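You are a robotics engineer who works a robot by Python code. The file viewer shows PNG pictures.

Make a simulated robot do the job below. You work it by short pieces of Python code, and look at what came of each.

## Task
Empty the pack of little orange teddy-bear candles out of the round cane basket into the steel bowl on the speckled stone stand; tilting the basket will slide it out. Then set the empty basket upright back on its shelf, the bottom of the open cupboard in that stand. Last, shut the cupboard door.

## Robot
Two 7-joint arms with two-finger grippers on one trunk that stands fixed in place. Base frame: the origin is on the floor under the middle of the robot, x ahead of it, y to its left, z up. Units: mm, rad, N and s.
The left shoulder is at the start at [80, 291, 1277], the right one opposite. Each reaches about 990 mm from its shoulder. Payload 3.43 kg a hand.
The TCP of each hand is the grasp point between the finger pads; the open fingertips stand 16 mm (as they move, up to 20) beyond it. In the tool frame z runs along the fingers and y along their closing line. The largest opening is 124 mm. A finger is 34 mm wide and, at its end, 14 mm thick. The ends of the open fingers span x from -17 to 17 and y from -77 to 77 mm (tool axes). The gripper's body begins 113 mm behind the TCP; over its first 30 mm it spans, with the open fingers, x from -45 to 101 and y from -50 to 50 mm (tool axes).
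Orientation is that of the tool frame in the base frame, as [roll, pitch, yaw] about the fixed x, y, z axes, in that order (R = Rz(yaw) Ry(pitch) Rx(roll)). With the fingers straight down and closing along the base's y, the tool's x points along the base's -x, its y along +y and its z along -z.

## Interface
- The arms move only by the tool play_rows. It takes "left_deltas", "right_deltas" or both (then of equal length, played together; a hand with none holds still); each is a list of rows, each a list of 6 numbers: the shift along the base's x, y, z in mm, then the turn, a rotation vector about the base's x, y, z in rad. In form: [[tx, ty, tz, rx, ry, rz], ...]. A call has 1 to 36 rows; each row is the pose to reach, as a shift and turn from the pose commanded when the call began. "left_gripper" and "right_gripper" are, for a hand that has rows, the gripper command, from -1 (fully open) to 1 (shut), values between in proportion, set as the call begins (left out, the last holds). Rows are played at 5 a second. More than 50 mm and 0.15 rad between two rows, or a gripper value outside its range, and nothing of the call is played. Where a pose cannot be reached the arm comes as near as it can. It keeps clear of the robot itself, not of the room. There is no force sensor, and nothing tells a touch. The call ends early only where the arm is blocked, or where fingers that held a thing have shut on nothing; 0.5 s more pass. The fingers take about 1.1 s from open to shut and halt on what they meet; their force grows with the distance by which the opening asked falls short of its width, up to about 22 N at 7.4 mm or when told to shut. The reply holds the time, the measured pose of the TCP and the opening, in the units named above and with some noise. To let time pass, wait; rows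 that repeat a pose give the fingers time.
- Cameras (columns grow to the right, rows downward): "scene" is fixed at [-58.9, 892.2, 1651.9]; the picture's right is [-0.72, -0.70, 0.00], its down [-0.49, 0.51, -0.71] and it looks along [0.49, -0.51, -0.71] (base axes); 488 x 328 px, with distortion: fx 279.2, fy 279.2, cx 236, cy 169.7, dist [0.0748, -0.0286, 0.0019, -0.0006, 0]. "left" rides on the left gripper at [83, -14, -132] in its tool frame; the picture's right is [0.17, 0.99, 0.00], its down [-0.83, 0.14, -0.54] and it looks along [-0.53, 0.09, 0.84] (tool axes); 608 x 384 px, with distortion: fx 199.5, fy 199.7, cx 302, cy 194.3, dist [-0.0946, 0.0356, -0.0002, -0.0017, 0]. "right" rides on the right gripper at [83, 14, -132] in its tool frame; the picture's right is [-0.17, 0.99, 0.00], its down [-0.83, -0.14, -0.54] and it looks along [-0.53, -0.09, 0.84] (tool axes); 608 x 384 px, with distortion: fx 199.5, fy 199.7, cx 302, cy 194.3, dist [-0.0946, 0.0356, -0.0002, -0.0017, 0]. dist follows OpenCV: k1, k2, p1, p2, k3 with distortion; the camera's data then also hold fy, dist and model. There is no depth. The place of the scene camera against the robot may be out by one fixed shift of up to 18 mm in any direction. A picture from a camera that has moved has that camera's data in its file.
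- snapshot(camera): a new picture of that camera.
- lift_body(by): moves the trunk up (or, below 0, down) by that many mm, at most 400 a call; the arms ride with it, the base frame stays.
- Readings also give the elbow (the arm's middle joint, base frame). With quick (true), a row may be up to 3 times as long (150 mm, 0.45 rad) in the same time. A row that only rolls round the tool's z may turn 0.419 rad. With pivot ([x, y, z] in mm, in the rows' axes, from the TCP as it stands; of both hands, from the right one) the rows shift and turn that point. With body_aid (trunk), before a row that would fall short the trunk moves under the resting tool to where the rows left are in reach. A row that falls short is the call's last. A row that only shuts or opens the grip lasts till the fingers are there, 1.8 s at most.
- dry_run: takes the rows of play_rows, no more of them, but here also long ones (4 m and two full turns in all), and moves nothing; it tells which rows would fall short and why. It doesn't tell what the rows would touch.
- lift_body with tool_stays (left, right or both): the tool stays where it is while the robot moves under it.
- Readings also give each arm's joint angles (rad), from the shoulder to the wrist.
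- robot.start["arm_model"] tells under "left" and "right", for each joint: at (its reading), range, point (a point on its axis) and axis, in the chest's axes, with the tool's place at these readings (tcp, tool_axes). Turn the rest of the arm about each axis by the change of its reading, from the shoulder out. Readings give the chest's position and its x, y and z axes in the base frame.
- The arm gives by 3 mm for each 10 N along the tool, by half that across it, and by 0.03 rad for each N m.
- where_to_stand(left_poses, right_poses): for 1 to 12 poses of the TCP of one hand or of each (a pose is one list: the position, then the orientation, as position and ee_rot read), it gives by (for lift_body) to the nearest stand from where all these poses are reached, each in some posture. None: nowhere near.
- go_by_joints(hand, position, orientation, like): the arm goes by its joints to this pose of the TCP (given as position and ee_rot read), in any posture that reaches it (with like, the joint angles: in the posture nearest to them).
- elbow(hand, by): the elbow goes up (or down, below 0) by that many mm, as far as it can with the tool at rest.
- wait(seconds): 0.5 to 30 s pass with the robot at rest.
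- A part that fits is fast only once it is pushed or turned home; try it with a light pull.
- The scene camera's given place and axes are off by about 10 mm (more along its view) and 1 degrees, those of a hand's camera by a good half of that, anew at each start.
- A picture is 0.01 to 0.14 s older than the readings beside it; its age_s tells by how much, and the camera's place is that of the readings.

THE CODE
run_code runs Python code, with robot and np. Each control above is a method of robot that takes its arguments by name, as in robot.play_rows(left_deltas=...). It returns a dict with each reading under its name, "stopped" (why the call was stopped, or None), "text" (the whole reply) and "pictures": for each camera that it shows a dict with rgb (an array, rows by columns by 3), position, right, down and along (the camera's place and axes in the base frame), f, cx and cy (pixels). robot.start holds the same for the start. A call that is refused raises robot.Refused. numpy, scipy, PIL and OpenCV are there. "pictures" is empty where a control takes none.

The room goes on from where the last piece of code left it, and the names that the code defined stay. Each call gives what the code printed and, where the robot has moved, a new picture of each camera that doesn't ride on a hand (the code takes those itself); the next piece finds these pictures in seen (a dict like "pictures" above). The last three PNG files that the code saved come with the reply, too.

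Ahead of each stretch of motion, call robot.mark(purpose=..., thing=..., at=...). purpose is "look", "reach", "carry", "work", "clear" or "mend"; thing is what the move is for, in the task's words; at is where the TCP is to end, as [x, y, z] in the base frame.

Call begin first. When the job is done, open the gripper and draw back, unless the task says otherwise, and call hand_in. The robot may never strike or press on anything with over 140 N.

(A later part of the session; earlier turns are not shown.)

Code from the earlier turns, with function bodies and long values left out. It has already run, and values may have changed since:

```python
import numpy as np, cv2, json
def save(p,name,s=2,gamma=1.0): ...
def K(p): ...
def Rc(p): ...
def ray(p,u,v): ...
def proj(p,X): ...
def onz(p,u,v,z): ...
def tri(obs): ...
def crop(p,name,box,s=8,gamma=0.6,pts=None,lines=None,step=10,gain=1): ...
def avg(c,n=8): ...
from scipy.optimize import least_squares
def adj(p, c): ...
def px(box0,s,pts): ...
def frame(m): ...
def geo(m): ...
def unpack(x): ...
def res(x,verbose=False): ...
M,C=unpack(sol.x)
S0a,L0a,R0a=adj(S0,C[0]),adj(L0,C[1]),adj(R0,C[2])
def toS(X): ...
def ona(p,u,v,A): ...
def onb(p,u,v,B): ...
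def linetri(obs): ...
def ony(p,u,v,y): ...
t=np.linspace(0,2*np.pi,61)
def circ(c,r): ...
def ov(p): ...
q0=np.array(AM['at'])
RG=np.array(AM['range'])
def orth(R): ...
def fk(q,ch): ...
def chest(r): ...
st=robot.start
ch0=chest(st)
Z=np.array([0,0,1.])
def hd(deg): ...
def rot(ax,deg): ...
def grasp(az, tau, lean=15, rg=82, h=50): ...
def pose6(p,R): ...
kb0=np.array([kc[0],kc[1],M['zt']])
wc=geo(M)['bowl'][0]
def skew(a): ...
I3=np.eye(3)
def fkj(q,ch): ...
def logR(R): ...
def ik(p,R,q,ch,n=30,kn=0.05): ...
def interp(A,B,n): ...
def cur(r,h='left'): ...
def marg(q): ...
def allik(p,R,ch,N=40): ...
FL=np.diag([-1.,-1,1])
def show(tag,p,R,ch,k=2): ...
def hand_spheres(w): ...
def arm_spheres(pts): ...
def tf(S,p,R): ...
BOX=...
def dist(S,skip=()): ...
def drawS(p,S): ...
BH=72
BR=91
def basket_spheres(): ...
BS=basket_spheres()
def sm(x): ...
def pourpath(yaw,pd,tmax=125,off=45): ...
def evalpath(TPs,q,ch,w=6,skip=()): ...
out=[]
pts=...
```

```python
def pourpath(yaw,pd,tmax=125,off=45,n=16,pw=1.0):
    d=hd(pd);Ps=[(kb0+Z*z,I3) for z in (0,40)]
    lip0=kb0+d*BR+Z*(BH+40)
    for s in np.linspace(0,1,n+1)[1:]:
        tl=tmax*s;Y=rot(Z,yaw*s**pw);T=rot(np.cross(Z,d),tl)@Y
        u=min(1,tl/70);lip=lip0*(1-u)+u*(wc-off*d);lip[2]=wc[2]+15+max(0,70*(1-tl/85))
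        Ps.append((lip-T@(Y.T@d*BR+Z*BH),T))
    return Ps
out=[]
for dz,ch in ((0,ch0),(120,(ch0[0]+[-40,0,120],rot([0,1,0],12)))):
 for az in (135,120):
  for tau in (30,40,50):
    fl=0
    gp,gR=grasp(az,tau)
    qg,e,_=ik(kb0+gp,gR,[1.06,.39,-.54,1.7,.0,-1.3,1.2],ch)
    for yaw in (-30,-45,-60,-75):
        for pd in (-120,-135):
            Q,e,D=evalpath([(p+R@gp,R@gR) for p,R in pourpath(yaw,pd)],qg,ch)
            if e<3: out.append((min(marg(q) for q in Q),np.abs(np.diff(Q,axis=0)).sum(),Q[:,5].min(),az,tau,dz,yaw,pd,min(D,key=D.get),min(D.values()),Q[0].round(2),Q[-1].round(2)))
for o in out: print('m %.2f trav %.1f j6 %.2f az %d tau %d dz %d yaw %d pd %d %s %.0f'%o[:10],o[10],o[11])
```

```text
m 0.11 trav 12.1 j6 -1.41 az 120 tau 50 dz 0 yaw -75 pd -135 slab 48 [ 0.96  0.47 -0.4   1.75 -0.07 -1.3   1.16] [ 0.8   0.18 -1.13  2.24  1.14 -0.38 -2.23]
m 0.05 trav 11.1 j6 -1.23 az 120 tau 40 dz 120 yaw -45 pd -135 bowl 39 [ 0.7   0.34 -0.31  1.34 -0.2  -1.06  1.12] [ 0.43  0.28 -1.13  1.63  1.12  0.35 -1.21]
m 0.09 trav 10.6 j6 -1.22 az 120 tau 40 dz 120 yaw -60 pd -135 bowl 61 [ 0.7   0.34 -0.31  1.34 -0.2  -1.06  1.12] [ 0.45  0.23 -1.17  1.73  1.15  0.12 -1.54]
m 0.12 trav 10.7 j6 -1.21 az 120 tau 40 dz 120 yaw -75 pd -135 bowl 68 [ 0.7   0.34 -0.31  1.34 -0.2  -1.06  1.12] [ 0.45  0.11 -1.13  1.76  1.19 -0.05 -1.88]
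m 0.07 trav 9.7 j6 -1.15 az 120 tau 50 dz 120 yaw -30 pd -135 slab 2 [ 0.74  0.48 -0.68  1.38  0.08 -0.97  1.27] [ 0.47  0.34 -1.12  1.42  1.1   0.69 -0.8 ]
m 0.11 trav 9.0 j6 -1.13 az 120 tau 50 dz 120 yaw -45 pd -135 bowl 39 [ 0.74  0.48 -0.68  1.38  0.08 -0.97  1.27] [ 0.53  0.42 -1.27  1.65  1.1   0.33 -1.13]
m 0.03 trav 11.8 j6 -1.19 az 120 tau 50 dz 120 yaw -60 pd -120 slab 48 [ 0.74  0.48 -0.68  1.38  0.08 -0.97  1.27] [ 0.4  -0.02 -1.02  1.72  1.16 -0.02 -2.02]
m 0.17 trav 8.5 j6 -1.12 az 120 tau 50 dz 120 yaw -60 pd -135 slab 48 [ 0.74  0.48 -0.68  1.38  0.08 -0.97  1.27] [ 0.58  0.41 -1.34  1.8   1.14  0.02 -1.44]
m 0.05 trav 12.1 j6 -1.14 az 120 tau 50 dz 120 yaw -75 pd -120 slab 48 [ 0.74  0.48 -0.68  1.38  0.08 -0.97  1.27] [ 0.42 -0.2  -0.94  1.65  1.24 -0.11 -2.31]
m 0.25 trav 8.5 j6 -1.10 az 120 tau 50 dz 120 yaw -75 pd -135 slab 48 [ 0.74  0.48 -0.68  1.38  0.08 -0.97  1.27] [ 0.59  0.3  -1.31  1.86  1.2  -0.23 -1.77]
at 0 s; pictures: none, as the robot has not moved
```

```python
def jcheck(qa,qb,ch,w=124,verbose=False):
    pa=fkj(qa,ch)[0];pb=fkj(qb,ch)[0];D={};dev=0;zmin=1e9
    for s in np.linspace(0,1,21):
        p,R,pts,_=fkj(qa+(qb-qa)*s,ch);u=np.clip((p-pa)@(pb-pa)/((pb-pa)@(pb-pa)),0,1);dv=np.linalg.norm(p-pa-u*(pb-pa));dev=max(dev,dv);zmin=min(zmin,p[2])
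        dd=dist(np.r_[tf(hand_spheres(w),p,R),arm_spheres(pts)])
        for k,v in dd.items(): D[k]=min(D.get(k,1e9),v)
        if verbose: print(round(s,2),p.round(),toS(p).round(),R[:,2].round(2),round(dv),min(dd,key=dd.get),round(min(dd.values())))
    return round(dev),round(min(pa[2],pb[2])-zmin),min(D,key=D.get),round(min(D.values()))
gp,gR=grasp(130,45,h=52)
for back,up in ((60,60),(120,40),(180,20),(240,0)):
  for dp in (0,15):
    pp=kb0+gp-gR[:,2]*back+Z*up;RR=rot(gR[:,1],-dp)@gR
    for seed in ([1.0,.39,-.4,1.8,.0,-1.3,1.2],[1.0,.6,-.4,1.8,-.8,-1.2,2.0]):
        q1,e,pts=ik(pp,RR,seed,ch0)
        print(back,up,dp,pp.round(),RR[:,2].round(2),q1.round(2),round(e),jcheck(q0,q1,ch0))
pp=kb0+gp-gR[:,2]*120+Z*40;q1,e,_=ik(pp,gR,[1.0,.39,-.4,1.8,.0,-1.3,1.2],ch0);jcheck(q0,q1,ch0,verbose=True)
```

```text
60 60 0 [ 699.  345. 1038.] [ 0.66  0.31 -0.68] [ 1.08  0.39 -0.38  1.97 -0.03 -1.78  1.15] 0 (202, 2, 'side', -47)
60 60 0 [ 699.  345. 1038.] [ 0.66  0.31 -0.68] [ 1.08  0.07  0.07  1.92 -1.04 -1.85  1.64] 0 (207, 48, 'side', -5)
60 60 15 [ 699.  345. 1038.] [ 0.75  0.46 -0.48] [ 1.42  0.74 -1.15  1.99  0.26 -1.73  1.53] 0 (216, 6, 'side', -44)
60 60 15 [ 699.  345. 1038.] [ 0.75  0.46 -0.48] [ 1.17  0.53 -0.57  1.97 -0.75 -1.76  2.04] 0 (229, 70, 'side', 3)
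120 40 0 [ 660.  326. 1059.] [ 0.66  0.31 -0.68] [ 1.08  0.4  -0.42  2.11 -0.01 -1.91  1.18] 0 (201, 2, 'side', -30)
120 40 0 [ 660.  326. 1059.] [ 0.66  0.31 -0.68] [ 1.04 -0.03  0.09  2.08 -0.95 -1.97  1.49] 0 (203, 53, 'side', 7)
120 40 15 [ 660.  326. 1059.] [ 0.75  0.46 -0.48] [ 1.44  0.74 -1.15  2.13  0.19 -1.87  1.6 ] 0 (213, 15, 'side', -26)
120 40 15 [ 660.  326. 1059.] [ 0.75  0.46 -0.48] [ 1.07  0.39 -0.4   2.11 -0.86 -1.91  1.96] 0 (226, 88, 'side', 20)
180 20 0 [ 620.  307. 1080.] [ 0.66  0.31 -0.68] [ 1.1   0.41 -0.47  2.23  0.   -1.99  1.21] 33 (199, 13, 'side', -13)
180 20 0 [ 620.  307. 1080.] [ 0.66  0.31 -0.68] [ 1.01 -0.04  0.01  2.22 -0.79 -1.99  1.37] 53 (201, 72, 'side', 22)
180 20 15 [ 620.  307. 1080.] [ 0.75  0.46 -0.48] [ 1.44  0.72 -1.14  2.25  0.13 -1.99  1.65] 12 (211, 31, 'side', -10)
180 20 15 [ 620.  307. 1080.] [ 0.75  0.46 -0.48] [ 1.02  0.29 -0.35  2.24 -0.84 -1.99  1.84] 32 (225, 105, 'side', 35)
240 0 0 [ 580.  288. 1101.] [ 0.66  0.31 -0.68] [ 1.14  0.39 -0.53  2.36 -0.   -1.99  1.25] 125 (196, 61, 'side', 9)
240 0 0 [ 580.  288. 1101.] [ 0.66  0.31 -0.68] [ 1.01 -0.08 -0.05  2.35 -0.71 -1.99  1.31] 135 (205, 115, 'side', 42)
240 0 15 [ 580.  288. 1101.] [ 0.75  0.46 -0.48] [ 1.44  0.66 -1.11  2.37  0.07 -1.99  1.68] 105 (207, 66, 'side', 12)
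240 0 15 [ 580.  288. 1101.] [ 0.75  0.46 -0.48] [ 0.99  0.16 -0.32  2.37 -0.87 -1.99  1.74] 117 (231, 144, 'side', 58)
0.0 [ 460.  561. 1198.] [ 339. -212. 1198.] [ 0. -0. -1.] 0 side 137
0.05 [ 477.  586. 1177.] [ 369. -218. 1177.] [ 0.11  0.01 -0.99] 37 side 111
0.1 [ 496.  606. 1157.] [ 396. -219. 1157.] [ 0.22  0.02 -0.98] 71 side 82
0.15 [ 516.  621. 1138.] [ 421. -215. 1138.] [ 0.32  0.03 -0.95] 101 side 56
0.2 [ 538.  631. 1121.] [ 444. -207. 1121.] [ 0.43  0.04 -0.9 ] 127 side 32
0.25 [ 561.  636. 1106.] [ 464. -195. 1106.] [ 0.53  0.05 -0.85] 149 side 13
0.3 [ 583.  638. 1095.] [ 481. -180. 1095.] [ 0.62  0.07 -0.78] 167 side -3
0.35 [ 605.  636. 1086.] [ 495. -164. 1086.] [ 0.69  0.09 -0.71] 181 side -16
0.4 [ 625.  631. 1079.] [ 505. -146. 1079.] [ 0.76  0.12 -0.64] 192 side -24
0.45 [ 643.  623. 1075.] [ 513. -128. 1075.] [ 0.81  0.15 -0.57] 198 side -29
0.5 [ 659.  613. 1072.] [ 517. -109. 1072.] [ 0.84  0.19 -0.51] 201 side -30
0.55 [ 672.  600. 1070.] [ 517.  -90. 1070.] [ 0.86  0.24 -0.46] 200 side -27
0.6 [ 683.  584. 1069.] [ 513.  -72. 1069.] [ 0.86  0.28 -0.42] 196 side -19
0.65 [ 690.  565. 1067.] [ 505.  -53. 1067.] [ 0.86  0.33 -0.39] 188 side -8
0.7 [ 695.  543. 1065.] [ 493.  -34. 1065.] [ 0.84  0.37 -0.39] 176 side 9
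0.75 [ 697.  517. 1063.] [ 476.  -15. 1063.] [ 0.82  0.4  -0.41] 159 side 29
0.8 [ 696.  487. 1061.] [ 454.    6. 1061.] [ 0.8   0.42 -0.44] 138 side 55
0.85 [ 692.  453. 1059.] [ 428.   27. 1059.] [ 0.77  0.42 -0.49] 112 side 85
0.9 [ 685.  415. 1057.] [ 395.   50. 1057.] [ 0.73  0.4  -0.55] 80 bowl 118
0.95 [ 674.  372. 1057.] [ 358.   72. 1057.] [ 0.7   0.37 -0.61] 43 bowl 102
1.0 [ 660.  326. 1059.] [ 315.   95. 1059.] [ 0.66  0.31 -0.68] 0 bowl 104
at 0 s; pictures: none, as the robot has not moved
```

```python
def pourpath(yaw,pd,tmax=125,off=45,n=20,pw=1.0):
    d=hd(pd);Ps=[(kb0+Z*z,I3) for z in (0,25)]
    lip0=kb0+d*BR+Z*(BH+25)
    for s in np.linspace(0,1,n+1)[1:]:
        tl=tmax*s;Y=rot(Z,yaw*(1-(1-s)**pw));T=rot(np.cross(Z,d),tl)@Y
        u=min(1,tl/70);lip=lip0*(1-u)+u*(wc-off*d);lip[2]=wc[2]+np.interp(tl,[0,25,50,90,130],[11,55,55,20,15])
        Ps.append((lip-T@(Y.T@d*BR+Z*BH),T))
    return Ps
for nm,ch in (('same pitch',(ch0[0]+[0,0,140],ch0[1])),('upright',(ch0[0]+[-70,0,140],rot([0,1,0],8)))):
 for tau in (45,52):
    gp,gR=grasp(132,tau,h=52)
    qg,e,_=ik(kb0+gp,gR,[.8,.39,-.4,1.5,.0,-1.1,1.2],ch)
    for yaw in (-60,-75,-90):
        for pw in (1,2,3):
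            Q,e,D=evalpath([(p+R@gp,R@gR) for p,R in pourpath(yaw,-135,pw=pw)],qg,ch)
            print(nm,tau,yaw,pw,'e %.0f m %.2f trav %.1f j6 %.2f j5 %.2f'%(e,min(marg(q) for q in Q),np.abs(np.diff(Q,axis=0)).sum(),Q[:,5].min(),Q[:,4].max()),min(D,key=D.get),round(min(D.values())),Q[0].round(2),Q[-1].round(2))
```

```text
same pitch 45 -60 1 e 313 m 0.02 trav 11.9 j6 -1.99 j5 1.45 bowl 26 [ 0.96  0.44 -0.7   1.48  0.33 -1.2   1.2 ] [ 1.83 -0.05 -2.55  1.84 -0.58 -1.99  1.63]
same pitch 45 -60 2 e 0 m 0.15 trav 9.1 j6 -1.26 j5 1.31 bowl 26 [ 0.96  0.44 -0.7   1.48  0.33 -1.2   1.2 ] [ 0.66  0.35 -1.18  1.72  1.09  0.37 -1.29]
same pitch 45 -60 3 e 0 m 0.22 trav 8.5 j6 -1.26 j5 1.24 bowl 26 [ 0.96  0.44 -0.7   1.48  0.33 -1.2   1.2 ] [ 0.67  0.35 -1.19  1.71  1.1   0.36 -1.29]
same pitch 45 -75 1 e 0 m 0.03 trav 10.2 j6 -1.26 j5 1.44 bowl 26 [ 0.96  0.44 -0.7   1.48  0.33 -1.2   1.2 ] [ 0.65  0.29 -1.17  1.84  1.08  0.13 -1.63]
same pitch 45 -75 2 e 0 m 0.21 trav 8.8 j6 -1.26 j5 1.25 bowl 26 [ 0.96  0.44 -0.7   1.48  0.33 -1.2   1.2 ] [ 0.67  0.3  -1.2   1.83  1.11  0.12 -1.62]
same pitch 45 -75 3 e 0 m 0.25 trav 9.2 j6 -1.26 j5 1.22 bowl 26 [ 0.96  0.44 -0.7   1.48  0.33 -1.2   1.2 ] [ 0.67  0.29 -1.19  1.83  1.11  0.12 -1.62]
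same pitch 45 -90 1 e 0 m 0.11 trav 9.9 j6 -1.26 j5 1.35 bowl 26 [ 0.96  0.44 -0.7   1.48  0.33 -1.2   1.2 ] [ 0.65  0.16 -1.14  1.87  1.15 -0.06 -1.97]
same pitch 45 -90 2 e 0 m 0.17 trav 9.8 j6 -1.26 j5 1.29 bowl 26 [ 0.96  0.44 -0.7   1.48  0.33 -1.2   1.2 ] [ 0.64  0.15 -1.13  1.87  1.13 -0.05 -1.97]
same pitch 45 -90 3 e 0 m 0.06 trav 12.9 j6 -1.26 j5 1.41 bowl 26 [ 0.96  0.44 -0.7   1.48  0.33 -1.2   1.2 ] [ 0.64  0.15 -1.12  1.87  1.12 -0.05 -1.97]
same pitch 52 -60 1 e 6 m 0.02 trav 8.6 j6 -1.23 j5 1.45 bowl 20 [ 1.03  0.47 -0.95  1.44  0.6  -1.17  1.17] [ 0.7   0.44 -1.2   1.74  1.01  0.37 -1.26]
same pitch 52 -60 2 e 0 m 0.20 trav 7.7 j6 -1.23 j5 1.27 bowl 20 [ 1.03  0.47 -0.95  1.44  0.6  -1.17  1.17] [ 0.75  0.46 -1.28  1.73  1.09  0.34 -1.23]
same pitch 52 -60 3 e 0 m 0.26 trav 7.5 j6 -1.23 j5 1.20 bowl 20 [ 1.03  0.47 -0.95  1.44  0.6  -1.17  1.17] [ 0.76  0.46 -1.3   1.73  1.1   0.34 -1.23]
same pitch 52 -75 1 e 0 m 0.06 trav 8.3 j6 -1.23 j5 1.40 bowl 20 [ 1.03  0.47 -0.95  1.44  0.6  -1.17  1.17] [ 0.73  0.41 -1.26  1.88  1.06  0.06 -1.57]
same pitch 52 -75 2 e 0 m 0.27 trav 7.6 j6 -1.23 j5 1.20 bowl 20 [ 1.03  0.47 -0.95  1.44  0.6  -1.17  1.17] [ 0.78  0.42 -1.34  1.88  1.13  0.04 -1.55]
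same pitch 52 -75 3 e 0 m 0.30 trav 8.0 j6 -1.23 j5 1.17 bowl 20 [ 1.03  0.47 -0.95  1.44  0.6  -1.17  1.17] [ 0.78  0.42 -1.33  1.88  1.12  0.04 -1.55]
same pitch 52 -90 1 e 0 m 0.14 trav 8.1 j6 -1.23 j5 1.32 bowl 20 [ 1.03  0.47 -0.95  1.44  0.6  -1.17  1.17] [ 0.75  0.29 -1.25  1.94  1.15 -0.19 -1.9 ]
same pitch 52 -90 2 e 0 m 0.22 trav 8.5 j6 -1.23 j5 1.25 bowl 20 [ 1.03  0.47 -0.95  1.44  0.6  -1.17  1.17] [ 0.75  0.29 -1.26  1.94  1.16 -0.19 -1.89]
same pitch 52 -90 3 e 0 m 0.21 trav 10.5 j6 -1.23 j5 1.26 bowl 20 [ 1.03  0.47 -0.95  1.44  0.6  -1.17  1.17] [ 0.75  0.29 -1.26  1.94  1.15 -0.19 -1.9 ]
upright 45 -60 1 e 0 m 0.05 trav 9.1 j6 -1.13 j5 1.41 bowl 26 [ 0.74  0.33 -0.67  1.18  0.21 -1.07  1.23] [ 0.45  0.3  -1.19  1.52  1.11  0.31 -1.14]
upright 45 -60 2 e 0 m 0.19 trav 8.5 j6 -1.13 j5 1.28 bowl 26 [ 0.74  0.33 -0.67  1.18  0.21 -1.07  1.23] [ 0.48  0.31 -1.24  1.51  1.16  0.29 -1.12]
upright 45 -60 3 e 0 m 0.23 trav 8.3 j6 -1.13 j5 1.24 bowl 26 [ 0.74  0.33 -0.67  1.18  0.21 -1.07  1.23] [ 0.48  0.31 -1.25  1.51  1.16  0.28 -1.12]
upright 45 -75 1 e 0 m 0.12 trav 8.8 j6 -1.13 j5 1.34 bowl 26 [ 0.74  0.33 -0.67  1.18  0.21 -1.07  1.23] [ 0.49  0.28 -1.25  1.64  1.15  0.03 -1.45]
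upright 45 -75 2 e 0 m 0.21 trav 8.5 j6 -1.13 j5 1.26 bowl 26 [ 0.74  0.33 -0.67  1.18  0.21 -1.07  1.23] [ 0.51  0.29 -1.29  1.63  1.19  0.01 -1.44]
upright 45 -75 3 e 0 m 0.21 trav 9.3 j6 -1.13 j5 1.26 bowl 26 [ 0.74  0.33 -0.67  1.18  0.21 -1.07  1.23] [ 0.51  0.29 -1.29  1.63  1.19  0.01 -1.44]
upright 45 -90 1 e 0 m 0.18 trav 8.9 j6 -1.13 j5 1.28 bowl 26 [ 0.74  0.33 -0.67  1.18  0.21 -1.07  1.23] [ 0.51  0.18 -1.23  1.68  1.21 -0.19 -1.77]
upright 45 -90 2 e 0 m 0.12 trav 10.1 j6 -1.13 j5 1.34 bowl 26 [ 0.74  0.33 -0.67  1.18  0.21 -1.07  1.23] [ 0.51  0.18 -1.24  1.67  1.22 -0.19 -1.77]
upright 45 -90 3 e 0 m 0.04 trav 12.6 j6 -1.20 j5 1.43 bowl 26 [ 0.74  0.33 -0.67  1.18  0.21 -1.07  1.23] [ 0.51  0.18 -1.24  1.67  1.22 -0.19 -1.77]
upright 52 -60 1 e 0 m 0.09 trav 7.8 j6 -1.10 j5 1.38 bowl 20 [ 0.77  0.35 -0.86  1.15  0.42 -1.04  1.24] [ 0.51  0.4  -1.28  1.54  1.08  0.31 -1.08]
upright 52 -60 2 e 0 m 0.24 trav 7.4 j6 -1.10 j5 1.23 bowl 20 [ 0.77  0.35 -0.86  1.15  0.42 -1.04  1.24] [ 0.56  0.41 -1.36  1.52  1.15  0.27 -1.05]
upright 52 -60 3 e 0 m 0.27 trav 7.4 j6 -1.10 j5 1.20 bowl 20 [ 0.77  0.35 -0.86  1.15  0.42 -1.04  1.24] [ 0.56  0.41 -1.37  1.52  1.16  0.27 -1.05]
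upright 52 -75 1 e 0 m 0.16 trav 7.4 j6 -1.10 j5 1.31 bowl 20 [ 0.77  0.35 -0.86  1.15  0.42 -1.04  1.24] [ 0.58  0.39 -1.37  1.69  1.13 -0.03 -1.37]
upright 52 -75 2 e 0 m 0.26 trav 7.5 j6 -1.10 j5 1.21 bowl 20 [ 0.77  0.35 -0.86  1.15  0.42 -1.04  1.24] [ 0.62  0.4  -1.44  1.68  1.19 -0.06 -1.35]
upright 52 -75 3 e 0 m 0.28 trav 8.0 j6 -1.10 j5 1.19 bowl 20 [ 0.77  0.35 -0.86  1.15  0.42 -1.04  1.24] [ 0.62  0.4  -1.43  1.68  1.18 -0.05 -1.35]
upright 52 -90 1 e 0 m 0.24 trav 7.5 j6 -1.10 j5 1.23 bowl 20 [ 0.77  0.35 -0.86  1.15  0.42 -1.04  1.24] [ 0.62  0.31 -1.38  1.75  1.21 -0.31 -1.67]
upright 52 -90 2 e 0 m 0.20 trav 8.5 j6 -1.10 j5 1.27 bowl 20 [ 0.77  0.35 -0.86  1.15  0.42 -1.04  1.24] [ 0.64  0.31 -1.41  1.75  1.23 -0.33 -1.67]
upright 52 -90 3 e 0 m 0.18 trav 10.2 j6 -1.10 j5 1.29 bowl 20 [ 0.77  0.35 -0.86  1.15  0.42 -1.04  1.24] [ 0.65  0.31 -1.42  1.74  1.24 -0.33 -1.66]
at 0 s; pictures: none, as the robot has not moved
```

```python
from scipy.optimize import minimize
HS124=hand_spheres(124)
def jcost(qa,qb,ch):
    pa=fkj(qa,ch)[0];pb=fkj(qb,ch)[0];cl=[];dv=[];zz=[]
    for s in np.linspace(0,1,11):
        p,R,pts,_=fkj(qa+(qb-qa)*s,ch);u=np.clip((p-pa)@(pb-pa)/((pb-pa)@(pb-pa)),0,1);dv.append(np.linalg.norm(p-pa-u*(pb-pa)));zz.append(min(pa[2],pb[2])-p[2])
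        cl.append(min(dist(np.r_[tf(HS124,p,R),arm_spheres(pts)]).values()))
    return np.array(cl),np.array(dv),np.array(zz)
def findjoint(qa,ch,pt,Rt,seed):
    def f(q):
        p,R,_,_=fkj(q,ch);cl,dv,zz=jcost(qa,q,ch)
        return np.r_[(p-pt)/100,logR(R@Rt.T)*2,np.maximum(0,75-cl)/8,np.maximum(0,dv-175)/8,np.maximum(0,zz-30)/8,max(0,-1.35-q[5])*20,max(0,0.1-q[1])*10]
    s=least_squares(f,seed,bounds=(RG[:,0]+.15,RG[:,1]-.15),max_nfev=40);return s.x,s.cost
gp,gR=grasp(132,48,h=52);pp=kb0+gp-gR[:,2]*90+Z*50
for nm,ch in (('same pitch',(ch0[0]+[0,0,140],ch0[1])),('upright',(ch0[0]+[-70,0,140],rot([0,1,0],8)))):
    for mode in ('ride','stay'):
        qa=q0
        if mode=='stay':
            for c_ in interp(ch0,ch,8): qa,e,_=ik(*cur(st),qa,c_,kn=0)
        q1,c=findjoint(qa,ch,pp,gR,[.8,.39,-.4,1.7,-.5,-1.1,1.5]);p,R,pts,_=fkj(q1,ch)
        print(nm,mode,qa.round(2),q1.round(2),'cost %.2f'%c,p.round(),R[:,2].round(2),np.degrees(np.linalg.norm(logR(R@gR.T))).round(),jcheck(qa,q1,ch))
print(pp,gR[:,2])
```

```text
same pitch ride [ 0.26  2.28  0.3   1.74 -1.42  0.67  1.99] [ 0.76  0.31  0.07  2.05 -1.27 -1.35  2.07] cost 0.28 [ 636.  349. 1060.] [ 0.72  0.09 -0.69] 16.0 (175, 21, 'side', 75)
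same pitch stay [ 0.1   2.1   0.27  1.9  -1.23  0.39  2.15] [ 1.07  0.74 -0.77  1.94 -0.64 -1.35  2.27] cost 0.05 [ 669.  338. 1035.] [ 0.73  0.24 -0.64] 8.0 (154, 30, 'side', 74)
upright ride [ 0.26  2.28  0.3   1.74 -1.42  0.67  1.99] [ 0.52  0.51 -0.12  1.92 -1.14 -1.16  2.19] cost 0.54 [ 610.  352. 1071.] [ 0.73  0.03 -0.69] 20.0 (175, 0, 'side', 74)
upright stay [-0.48  2.26  0.32  1.69 -1.09  0.49  2.14] [ 0.59  0.71 -0.61  1.85 -0.4  -1.16  1.93] cost 0.25 [ 633.  350. 1035.] [ 0.76  0.14 -0.63] 14.0 (176, 31, 'side', 72)
[ 676.437  328.531 1045.087] [ 0.668  0.369 -0.646]
at 0 s; pictures: none, as the robot has not moved
```

```python
robot.mark(purpose='reach',thing='round cane basket',at=[float(v) for v in (kb0+gp).round()])
r=robot.lift_body(by=140,tool_stays='left');print(r['text'])
ch1=chest(r);qa=np.array(r['left_joint angles'])
q1,c=findjoint(qa,ch1,pp,gR,[.8,.6,-.6,1.8,-.5,-1.1,1.9]);p,R,pts,_=fkj(q1,ch1)
print(qa.round(2),q1.round(2),'cost %.2f'%c,p.round(),R[:,2].round(2),np.degrees(np.linalg.norm(logR(R@gR.T))).round(),jcheck(qa,q1,ch1,verbose=True))
```

```text
clock: 2.9
left_position: [460.1, 559.0, 1196.4]
left_ee_rot: [3.141, -0.002, -3.138]
left_width: 124.2
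left_joint angles: [-0.426, 2.244, 0.314, 1.702, -1.086, 0.478, 2.138]
left_elbow: [188.6, 583.8, 1612.2]
right_position: [395.9, -370.5, 1356.8]
right_ee_rot: [3.141, 0.002, 3.141]
right_width: 124.1
right_joint angles: [-0.059, 2.529, 0.466, 2.079, -1.037, 0.785, 2.667]
right_elbow: [126.9, -500.2, 1736.0]
trunk travel left (down, up): [-573.0, 17.0]
chest position: [1.6, 0.6, 1432.7]
chest axes: [[0.9819, 0.0, -0.1895], [0.0, 1.0, 0.0], [0.1895, 0.0, 0.9819]]
0.0 [ 460.  561. 1197.] [ 339. -212. 1197.] [-0. -0. -1.] 0 side 137
0.05 [ 462.  589. 1190.] [ 360. -231. 1190.] [ 0.08  0.01 -1.  ] 29 side 124
0.1 [ 463.  614. 1181.] [ 379. -248. 1181.] [ 0.15  0.02 -0.99] 55 side 109
0.15 [ 464.  635. 1170.] [ 394. -262. 1170.] [ 0.22  0.03 -0.97] 79 side 99
0.2 [ 465.  652. 1157.] [ 407. -273. 1157.] [ 0.29  0.05 -0.96] 100 side 94
0.25 [ 467.  665. 1142.] [ 418. -281. 1142.] [ 0.34  0.06 -0.94] 118 side 92
0.3 [ 470.  673. 1126.] [ 426. -285. 1126.] [ 0.4   0.07 -0.91] 134 side 90
0.35 [ 474.  677. 1109.] [ 431. -285. 1109.] [ 0.45  0.09 -0.89] 147 side 88
0.4 [ 480.  676. 1091.] [ 435. -280. 1091.] [ 0.49  0.1  -0.87] 158 side 85
0.45 [ 488.  671. 1074.] [ 437. -271. 1074.] [ 0.53  0.12 -0.84] 168 side 80
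0.5 [ 498.  661. 1057.] [ 436. -257. 1057.] [ 0.56  0.13 -0.82] 174 side 75
0.55 [ 509.  646. 1042.] [ 434. -238. 1042.] [ 0.59  0.14 -0.79] 177 side 72
0.6 [ 522.  627. 1028.] [ 430. -216. 1028.] [ 0.62  0.15 -0.77] 175 side 75
0.65 [ 537.  604. 1017.] [ 424. -189. 1017.] [ 0.64  0.16 -0.75] 169 side 83
0.7 [ 552.  576. 1009.] [ 415. -159. 1009.] [ 0.66  0.16 -0.73] 159 side 93
0.75 [ 568.  545. 1004.] [ 405. -126. 1004.] [ 0.68  0.17 -0.71] 144 side 105
0.8 [ 584.  511. 1002.] [ 392.  -90. 1002.] [ 0.7   0.17 -0.7 ] 124 side 118
0.85 [ 600.  474. 1004.] [ 377.  -53. 1004.] [ 0.71  0.17 -0.68] 100 slab 121
0.9 [ 614.  435. 1010.] [ 360.  -14. 1010.] [ 0.73  0.17 -0.67] 71 slab 104
0.95 [ 627.  393. 1019.] [ 339.   24. 1019.] [ 0.74  0.16 -0.65] 37 slab 91
1.0 [ 638.  350. 1033.] [ 317.   63. 1033.] [ 0.75  0.16 -0.64] 0 slab 98
[-0.43  2.24  0.31  1.7  -1.09  0.48  2.14] [ 0.68  0.74 -0.69  1.85 -0.4  -1.17  2.  ] cost 0.21 [ 638.  350. 1033.] [ 0.75  0.16 -0.64] 13.0 (177, 31, 'side', 72)
at 3 s; pictures: scene
```

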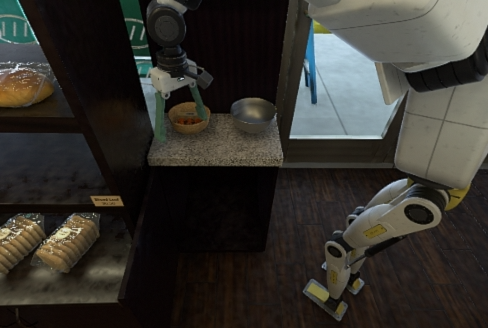

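```python
R1=avg('right');S1=avg('scene');R1a=adj(R1,C[2])
crop(R1a,'a.png',(470,160,608,250),10,gamma=0.8,gain=1.5)
crop(S1,'b.png',(160,95,220,140),18,gamma=0.8,gain=1.5)
save(R1,'c.png',2,0.6)
p1,R1t,_,_=fkj(q1,ch1)
for dj in (-.8,-.4,.4,.8):
    s=q1.copy();s[4]+=dj;s[6]-=dj;qq,e,_=ik(p1,R1t,s,ch1,kn=0);print(qq.round(2),jcheck(qa,qq,ch1))
```

```text
[ 0.88  0.83 -0.96  1.84 -0.51 -1.13  2.3 ] (189, 39, 'slab', 89)
[ 0.8   0.81 -0.86  1.84 -0.48 -1.14  2.2 ] (184, 36, 'side', 87)
[ 0.55  0.62 -0.51  1.85 -0.25 -1.2   1.68] (167, 22, 'side', 53)
[ 0.46  0.48 -0.37  1.86 -0.05 -1.21  1.32] (158, 13, 'side', 38)
at 3 s; pictures: a.png, b.png, c.png
```

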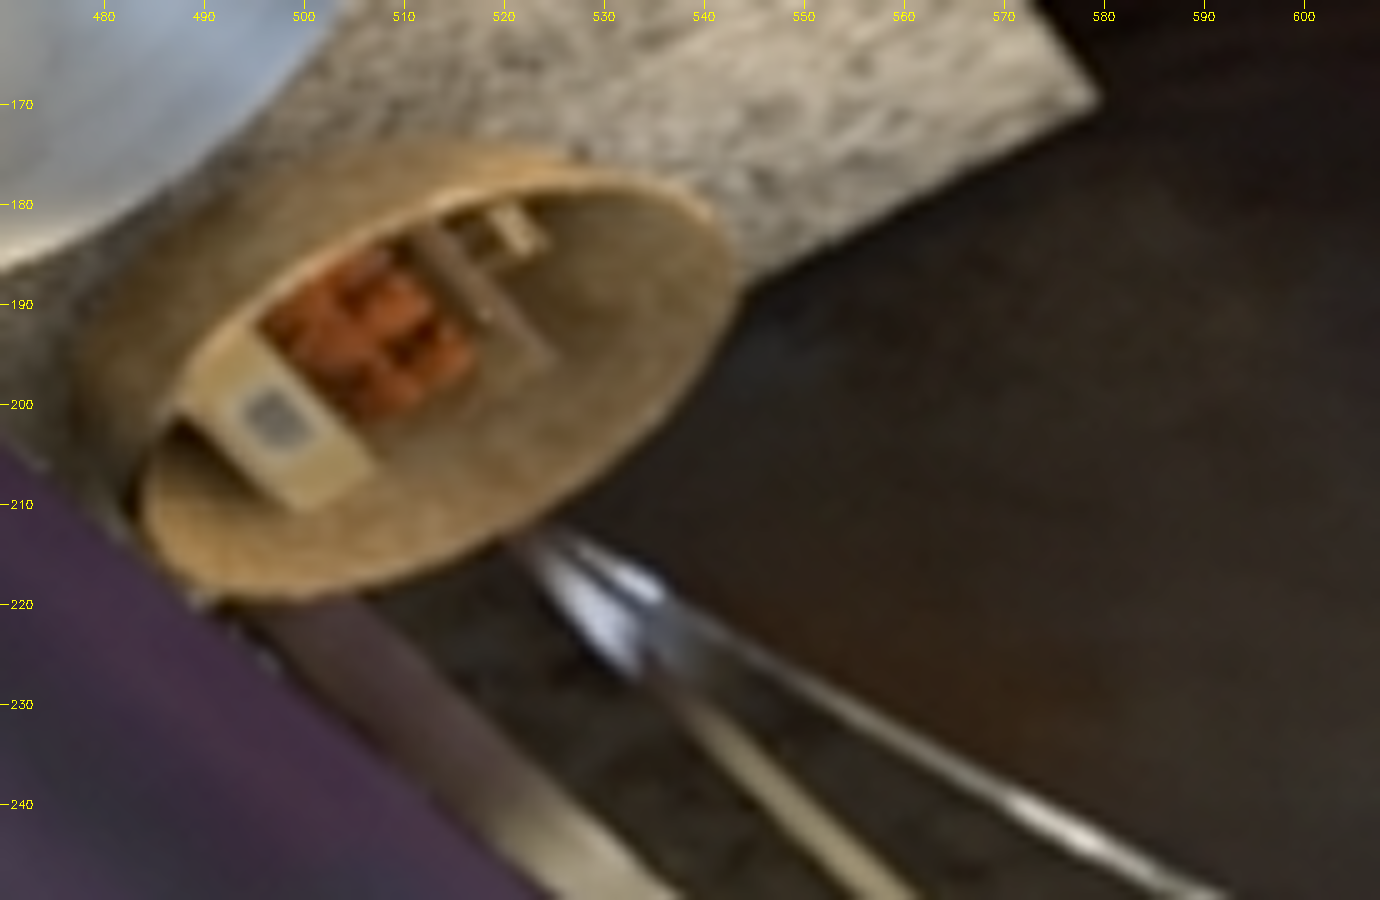

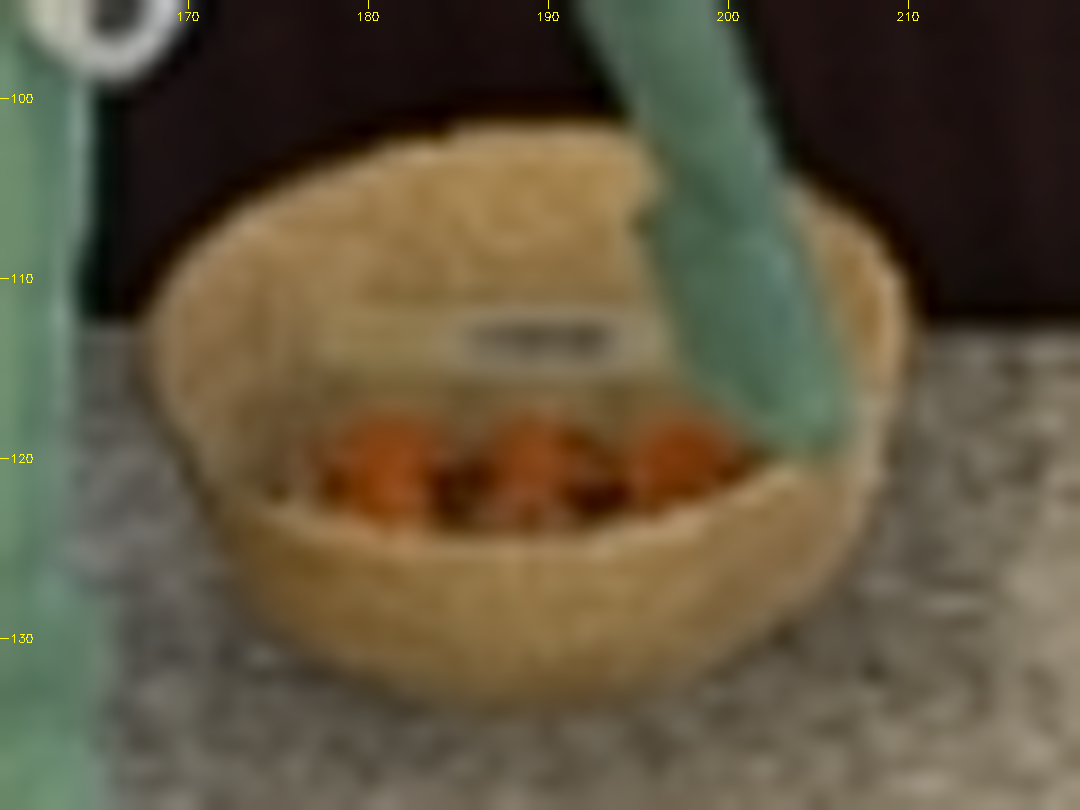

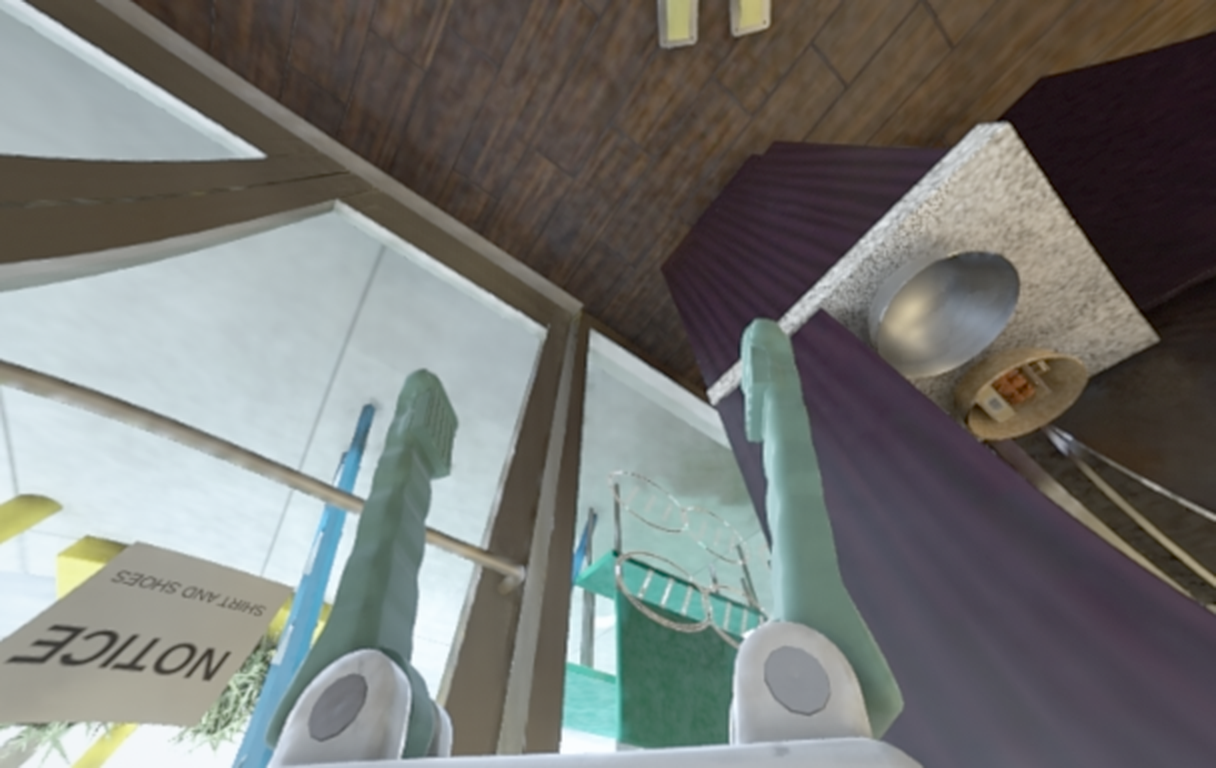

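```python
kS=toS(kb0)
def rel(X): return (toS(X)-kS).round(0)
def tr(tag,obs):
    X,e=tri(obs);print(tag,rel(X),e)
tr('label',[(S0a,189.7,113.3),(R0a,537.5,228.7),(R1a,497.2,201.5)])
tr('back-left corner',[(S0a,177.3,111.5),(R0a,539.5,238.5),(R1a,499.5,211)])
tr('left bear',[(S0a,181,120),(R0a,553,226),(R1a,508.5,199)])
for z in (905,915,925,935):
    print(z,'front-left',rel(onz(R1a,525,195.5,z)),rel(onz(R0a,579,223,z)),'tab',rel(onz(R1a,524.5,184,z)),rel(onz(R0a,579,209,z)),'tab2',rel(onz(R1a,520,180,z)),'front edge',rel(onz(R1a,513,182.5,z)),'back edge',rel(onz(R1a,488,200.5,z)),rel(onz(R1a,499.5,211,z)),'BR',rel(onz(L0a,162.5,221,z)))
crop(R1a,'a.png',(470,160,560,230),14,gamma=0.8,gain=1.5,lines=ov(R1a)[:1])
print(proj(R1a,geo(M)['tFL']),proj(R1a,geo(M)['tFR']))
```

```text
label [ 2. 28. 49.] [1.2, 1.4, 0.8]
back-left corner [58. 42. 47.] [1.8, 2.0, 0.2]
left bear [39. -5. 39.] [1.6, 1.1, 0.9]
905 front-left [102. -53.  20.] [116. -55.  20.] tab [ 45. -73.  20.] [ 50. -74.  20.] tab2 [ 14. -71.  20.] front edge [  4. -52.  20.] back edge [10. 42. 20.] [101.  38.  20.] BR [-51.  78.  20.]
915 front-left [ 87. -50.  30.] [ 95. -51.  30.] tab [ 30. -70.  30.] [ 31. -69.  30.] tab2 [ -0. -68.  30.] front edge [ -9. -49.  30.] back edge [-4. 43. 30.] [85. 40. 30.] BR [-53.  65.  30.]
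925 front-left [ 71. -47.  40.] [ 74. -47.  40.] tab [ 16. -66.  40.] [ 12. -65.  40.] tab2 [-14. -64.  40.] front edge [-23. -46.  40.] back edge [-18.  45.  40.] [70. 41. 40.] BR [-54.  53.  40.]
935 front-left [ 55. -44.  50.] [ 54. -43.  50.] tab [  1. -63.  50.] [ -8. -60.  50.] tab2 [-28. -61.  50.] front edge [-37. -42.  50.] back edge [-32.  46.  50.] [54. 43. 50.] BR [-56.  40.  50.]
[[579.07  169.766]] [[503.496  60.111]]
at 3 s; pictures: a.png
```

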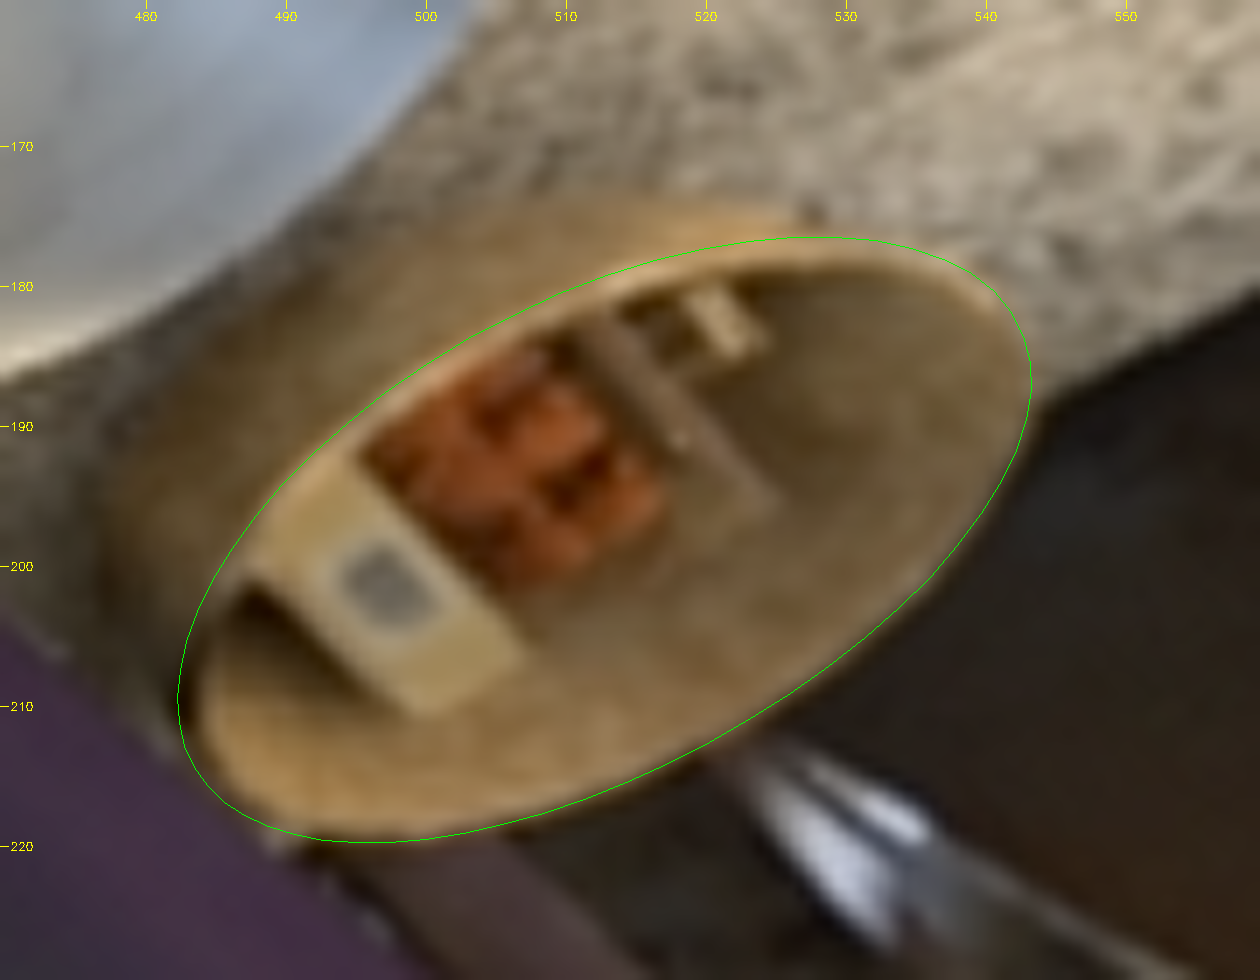

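```python
AZ=118;TAU=47
gp,gR=grasp(AZ,TAU,rg=84,h=58);pp=kb0+gp-gR[:,2]*80+Z*40
q1,c=findjoint(qa,ch1,pp,gR,[.7,.7,-.7,1.8,-.4,-1.1,2.0]);p1,R1t,pts,_=fkj(q1,ch1)
print(pp.round(),gR[:,2],q1.round(2),'cost %.2f'%c,p1.round(),R1t[:,2].round(2),np.degrees(np.linalg.norm(logR(R1t@gR.T))).round(),jcheck(qa,q1,ch1))
hs=tf(HS124,p1,R1t);bs=tf(BS,kb0,I3)
print('to basket',(np.linalg.norm(hs[:,None,:3]-bs[None,:,:3],axis=2)-hs[:,None,3]-3).min())
qg=q1
for P_ in interp((p1,R1t),(kb0+gp,gR),5): qg,e,_=ik(*P_,qg,ch1,kn=0)
for yaw in (-50,-60,-70):
    for pw in (1,1.5,2):
        Q,e,D=evalpath([(p+R@gp,R@gR) for p,R in pourpath(yaw,-135,pw=pw)],qg,ch1)
        print(yaw,pw,'e %.0f m %.2f trav %.1f j6 %.2f j5 %.2f'%(e,min(marg(q) for q in Q),np.abs(np.diff(Q,axis=0)).sum(),Q[:,5].min(),Q[:,4].max()),min(D,key=D.get),round(min(D.values())),Q[0].round(2),Q[-1].round(2))
```

```text
[ 694.  360. 1036.] [ 0.729  0.187 -0.659] [ 0.8   0.83 -0.74  1.74 -0.62 -0.9   2.04] cost 0.10 [ 663.  371. 1035.] [ 0.74  0.04 -0.67] 9.0 (176, 30, 'side', 75)
to basket 83.05620144046792
-50 1 e 0 m 0.07 trav 10.6 j6 -1.06 j5 1.40 bowl 52 [ 0.95  0.58 -0.99  1.22 -0.21 -0.84  1.73] [ 0.51  0.33 -1.25  1.57  1.13  0.24 -1.22]
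-50 1.5 e 0 m 0.12 trav 10.1 j6 -0.97 j5 1.35 bowl 52 [ 0.95  0.58 -0.99  1.22 -0.21 -0.84  1.73] [ 0.52  0.33 -1.28  1.57  1.15  0.23 -1.21]
-50 2 e 0 m 0.15 trav 9.9 j6 -0.92 j5 1.32 bowl 52 [ 0.95  0.58 -0.99  1.22 -0.21 -0.84  1.73] [ 0.53  0.34 -1.3   1.56  1.17  0.22 -1.2 ]
-60 1 e 0 m 0.10 trav 10.3 j6 -1.01 j5 1.36 slab 64 [ 0.95  0.58 -0.99  1.22 -0.21 -0.84  1.73] [ 0.53  0.31 -1.29  1.65  1.16  0.05 -1.42]
-60 1.5 e 0 m 0.16 trav 9.9 j6 -0.92 j5 1.30 slab 64 [ 0.95  0.58 -0.99  1.22 -0.21 -0.84  1.73] [ 0.55  0.31 -1.31  1.65  1.18  0.04 -1.42]
-60 2 e 0 m 0.16 trav 9.9 j6 -0.91 j5 1.30 slab 64 [ 0.95  0.58 -0.99  1.22 -0.21 -0.84  1.73] [ 0.56  0.32 -1.32  1.65  1.19  0.04 -1.41]
-70 1 e 0 m 0.14 trav 10.2 j6 -0.97 j5 1.33 slab 64 [ 0.95  0.58 -0.99  1.22 -0.21 -0.84  1.73] [ 0.55  0.25 -1.29  1.7   1.19 -0.11 -1.64]
-70 1.5 e 0 m 0.16 trav 10.1 j6 -0.93 j5 1.31 slab 64 [ 0.95  0.58 -0.99  1.22 -0.21 -0.84  1.73] [ 0.56  0.26 -1.3   1.7   1.2  -0.12 -1.63]
-70 2 e 0 m 0.13 trav 10.7 j6 -1.00 j5 1.34 slab 64 [ 0.95  0.58 -0.99  1.22 -0.21 -0.84  1.73] [ 0.56  0.26 -1.3   1.69  1.21 -0.12 -1.63]
at 3 s; pictures: none, as the robot has not moved
```

```python
robot.mark(purpose='reach',thing='round cane basket',at=[float(v) for v in (kb0+gp).round()])
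P6=pose6(p1,R1t)
r=robot.go_by_joints(hand='left',position=P6[:3],orientation=P6[3:],like=[float(v) for v in q1]);print(r['text'])
L2=avg('left');S2=avg('scene');R2=avg('right');r2=r
L2a=adj(L2,C[1])
crop(L2a,'a.png',(0,0,608,384),2.5,lines=ov(L2a)[:1]+[proj(L2a,circ(wc,99.5))],step=50)
```

```text
clock: 7.8
left_position: [664.1, 369.6, 1034.9]
left_ee_rot: [-2.644, 0.705, -2.392]
left_width: 124.2
left_joint angles: [0.801, 0.822, -0.742, 1.733, -0.616, -0.901, 2.037]
left_elbow: [199.8, 556.3, 1218.0]
right_position: [396.4, -370.7, 1357.0]
right_ee_rot: [3.141, 0.002, 3.141]
right_width: 124.1
right_joint angles: [-0.068, 2.531, 0.466, 2.075, -1.035, 0.782, 2.667]
right_elbow: [128.9, -497.7, 1735.1]
trunk travel left (down, up): [-573.0, 17.0]
chest position: [-0.6, -0.3, 1434.0]
chest axes: [[0.9828, 0.0, -0.1846], [0.0, 1.0, 0.0002], [0.1846, -0.0002, 0.9828]]
at 8 s; pictures: scene, a.png
```

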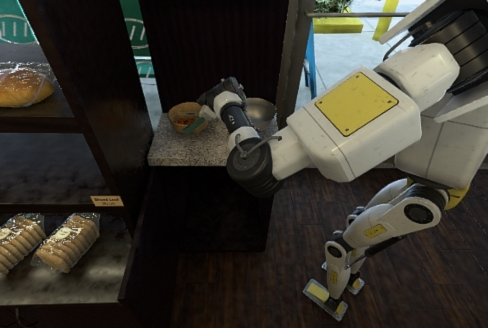

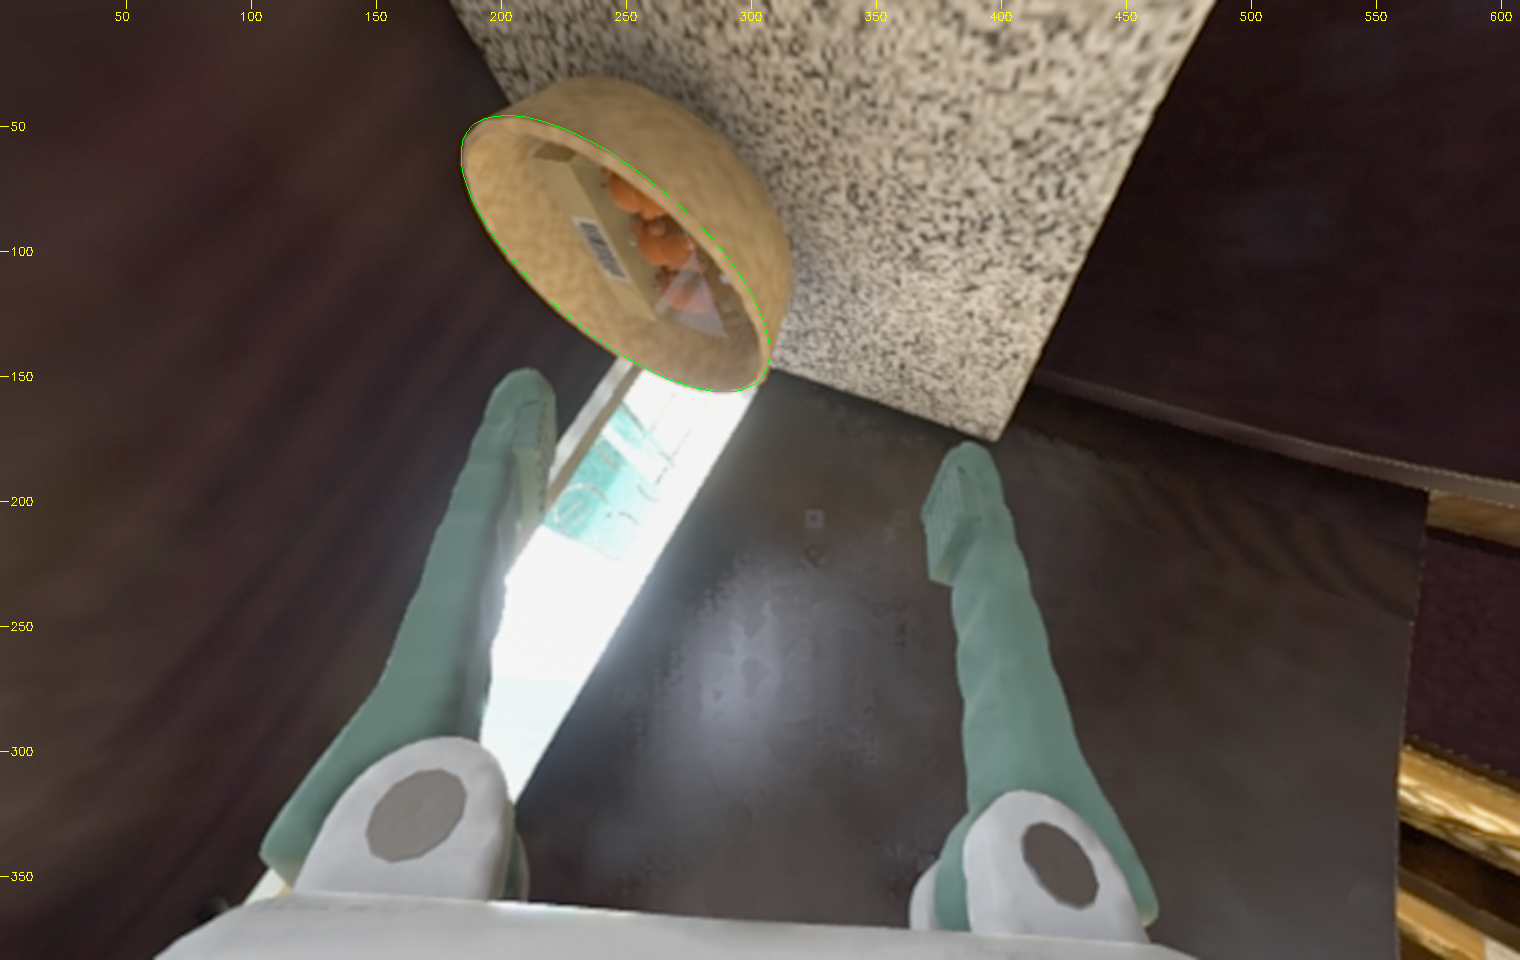

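```python
prof=[(91,72),(87.5,58),(83,44),(77.5,30),(70,16),(58,3)]
crop(L2a,'a.png',(175,20,330,165),8,gamma=.8,gain=1.2,lines=[proj(L2a,circ(kb0+Z*z_,r_)) for r_,z_ in prof])
crop(L2a,'b.png',(175,20,330,165),8,gamma=.8,gain=1.2)
pc,Rn=cur(r2)
fl=[proj(L2a,np.array([[17,s*62,16],[-17,s*62,16],[-17,s*77,16],[17,s*77,16],[17,s*62,16]])@Rn.T+pc) for s in (1,-1)]
fl+=[proj(L2a,np.array([[0,-62,0],[0,62,0]])@Rn.T+pc)]
crop(L2a,'c.png',(170,130,430,260),6,lines=fl,pts=np.r_[proj(L2a,pc),proj(L2,pc)])
```

```text
at 8 s; pictures: a.png, b.png, c.png
```

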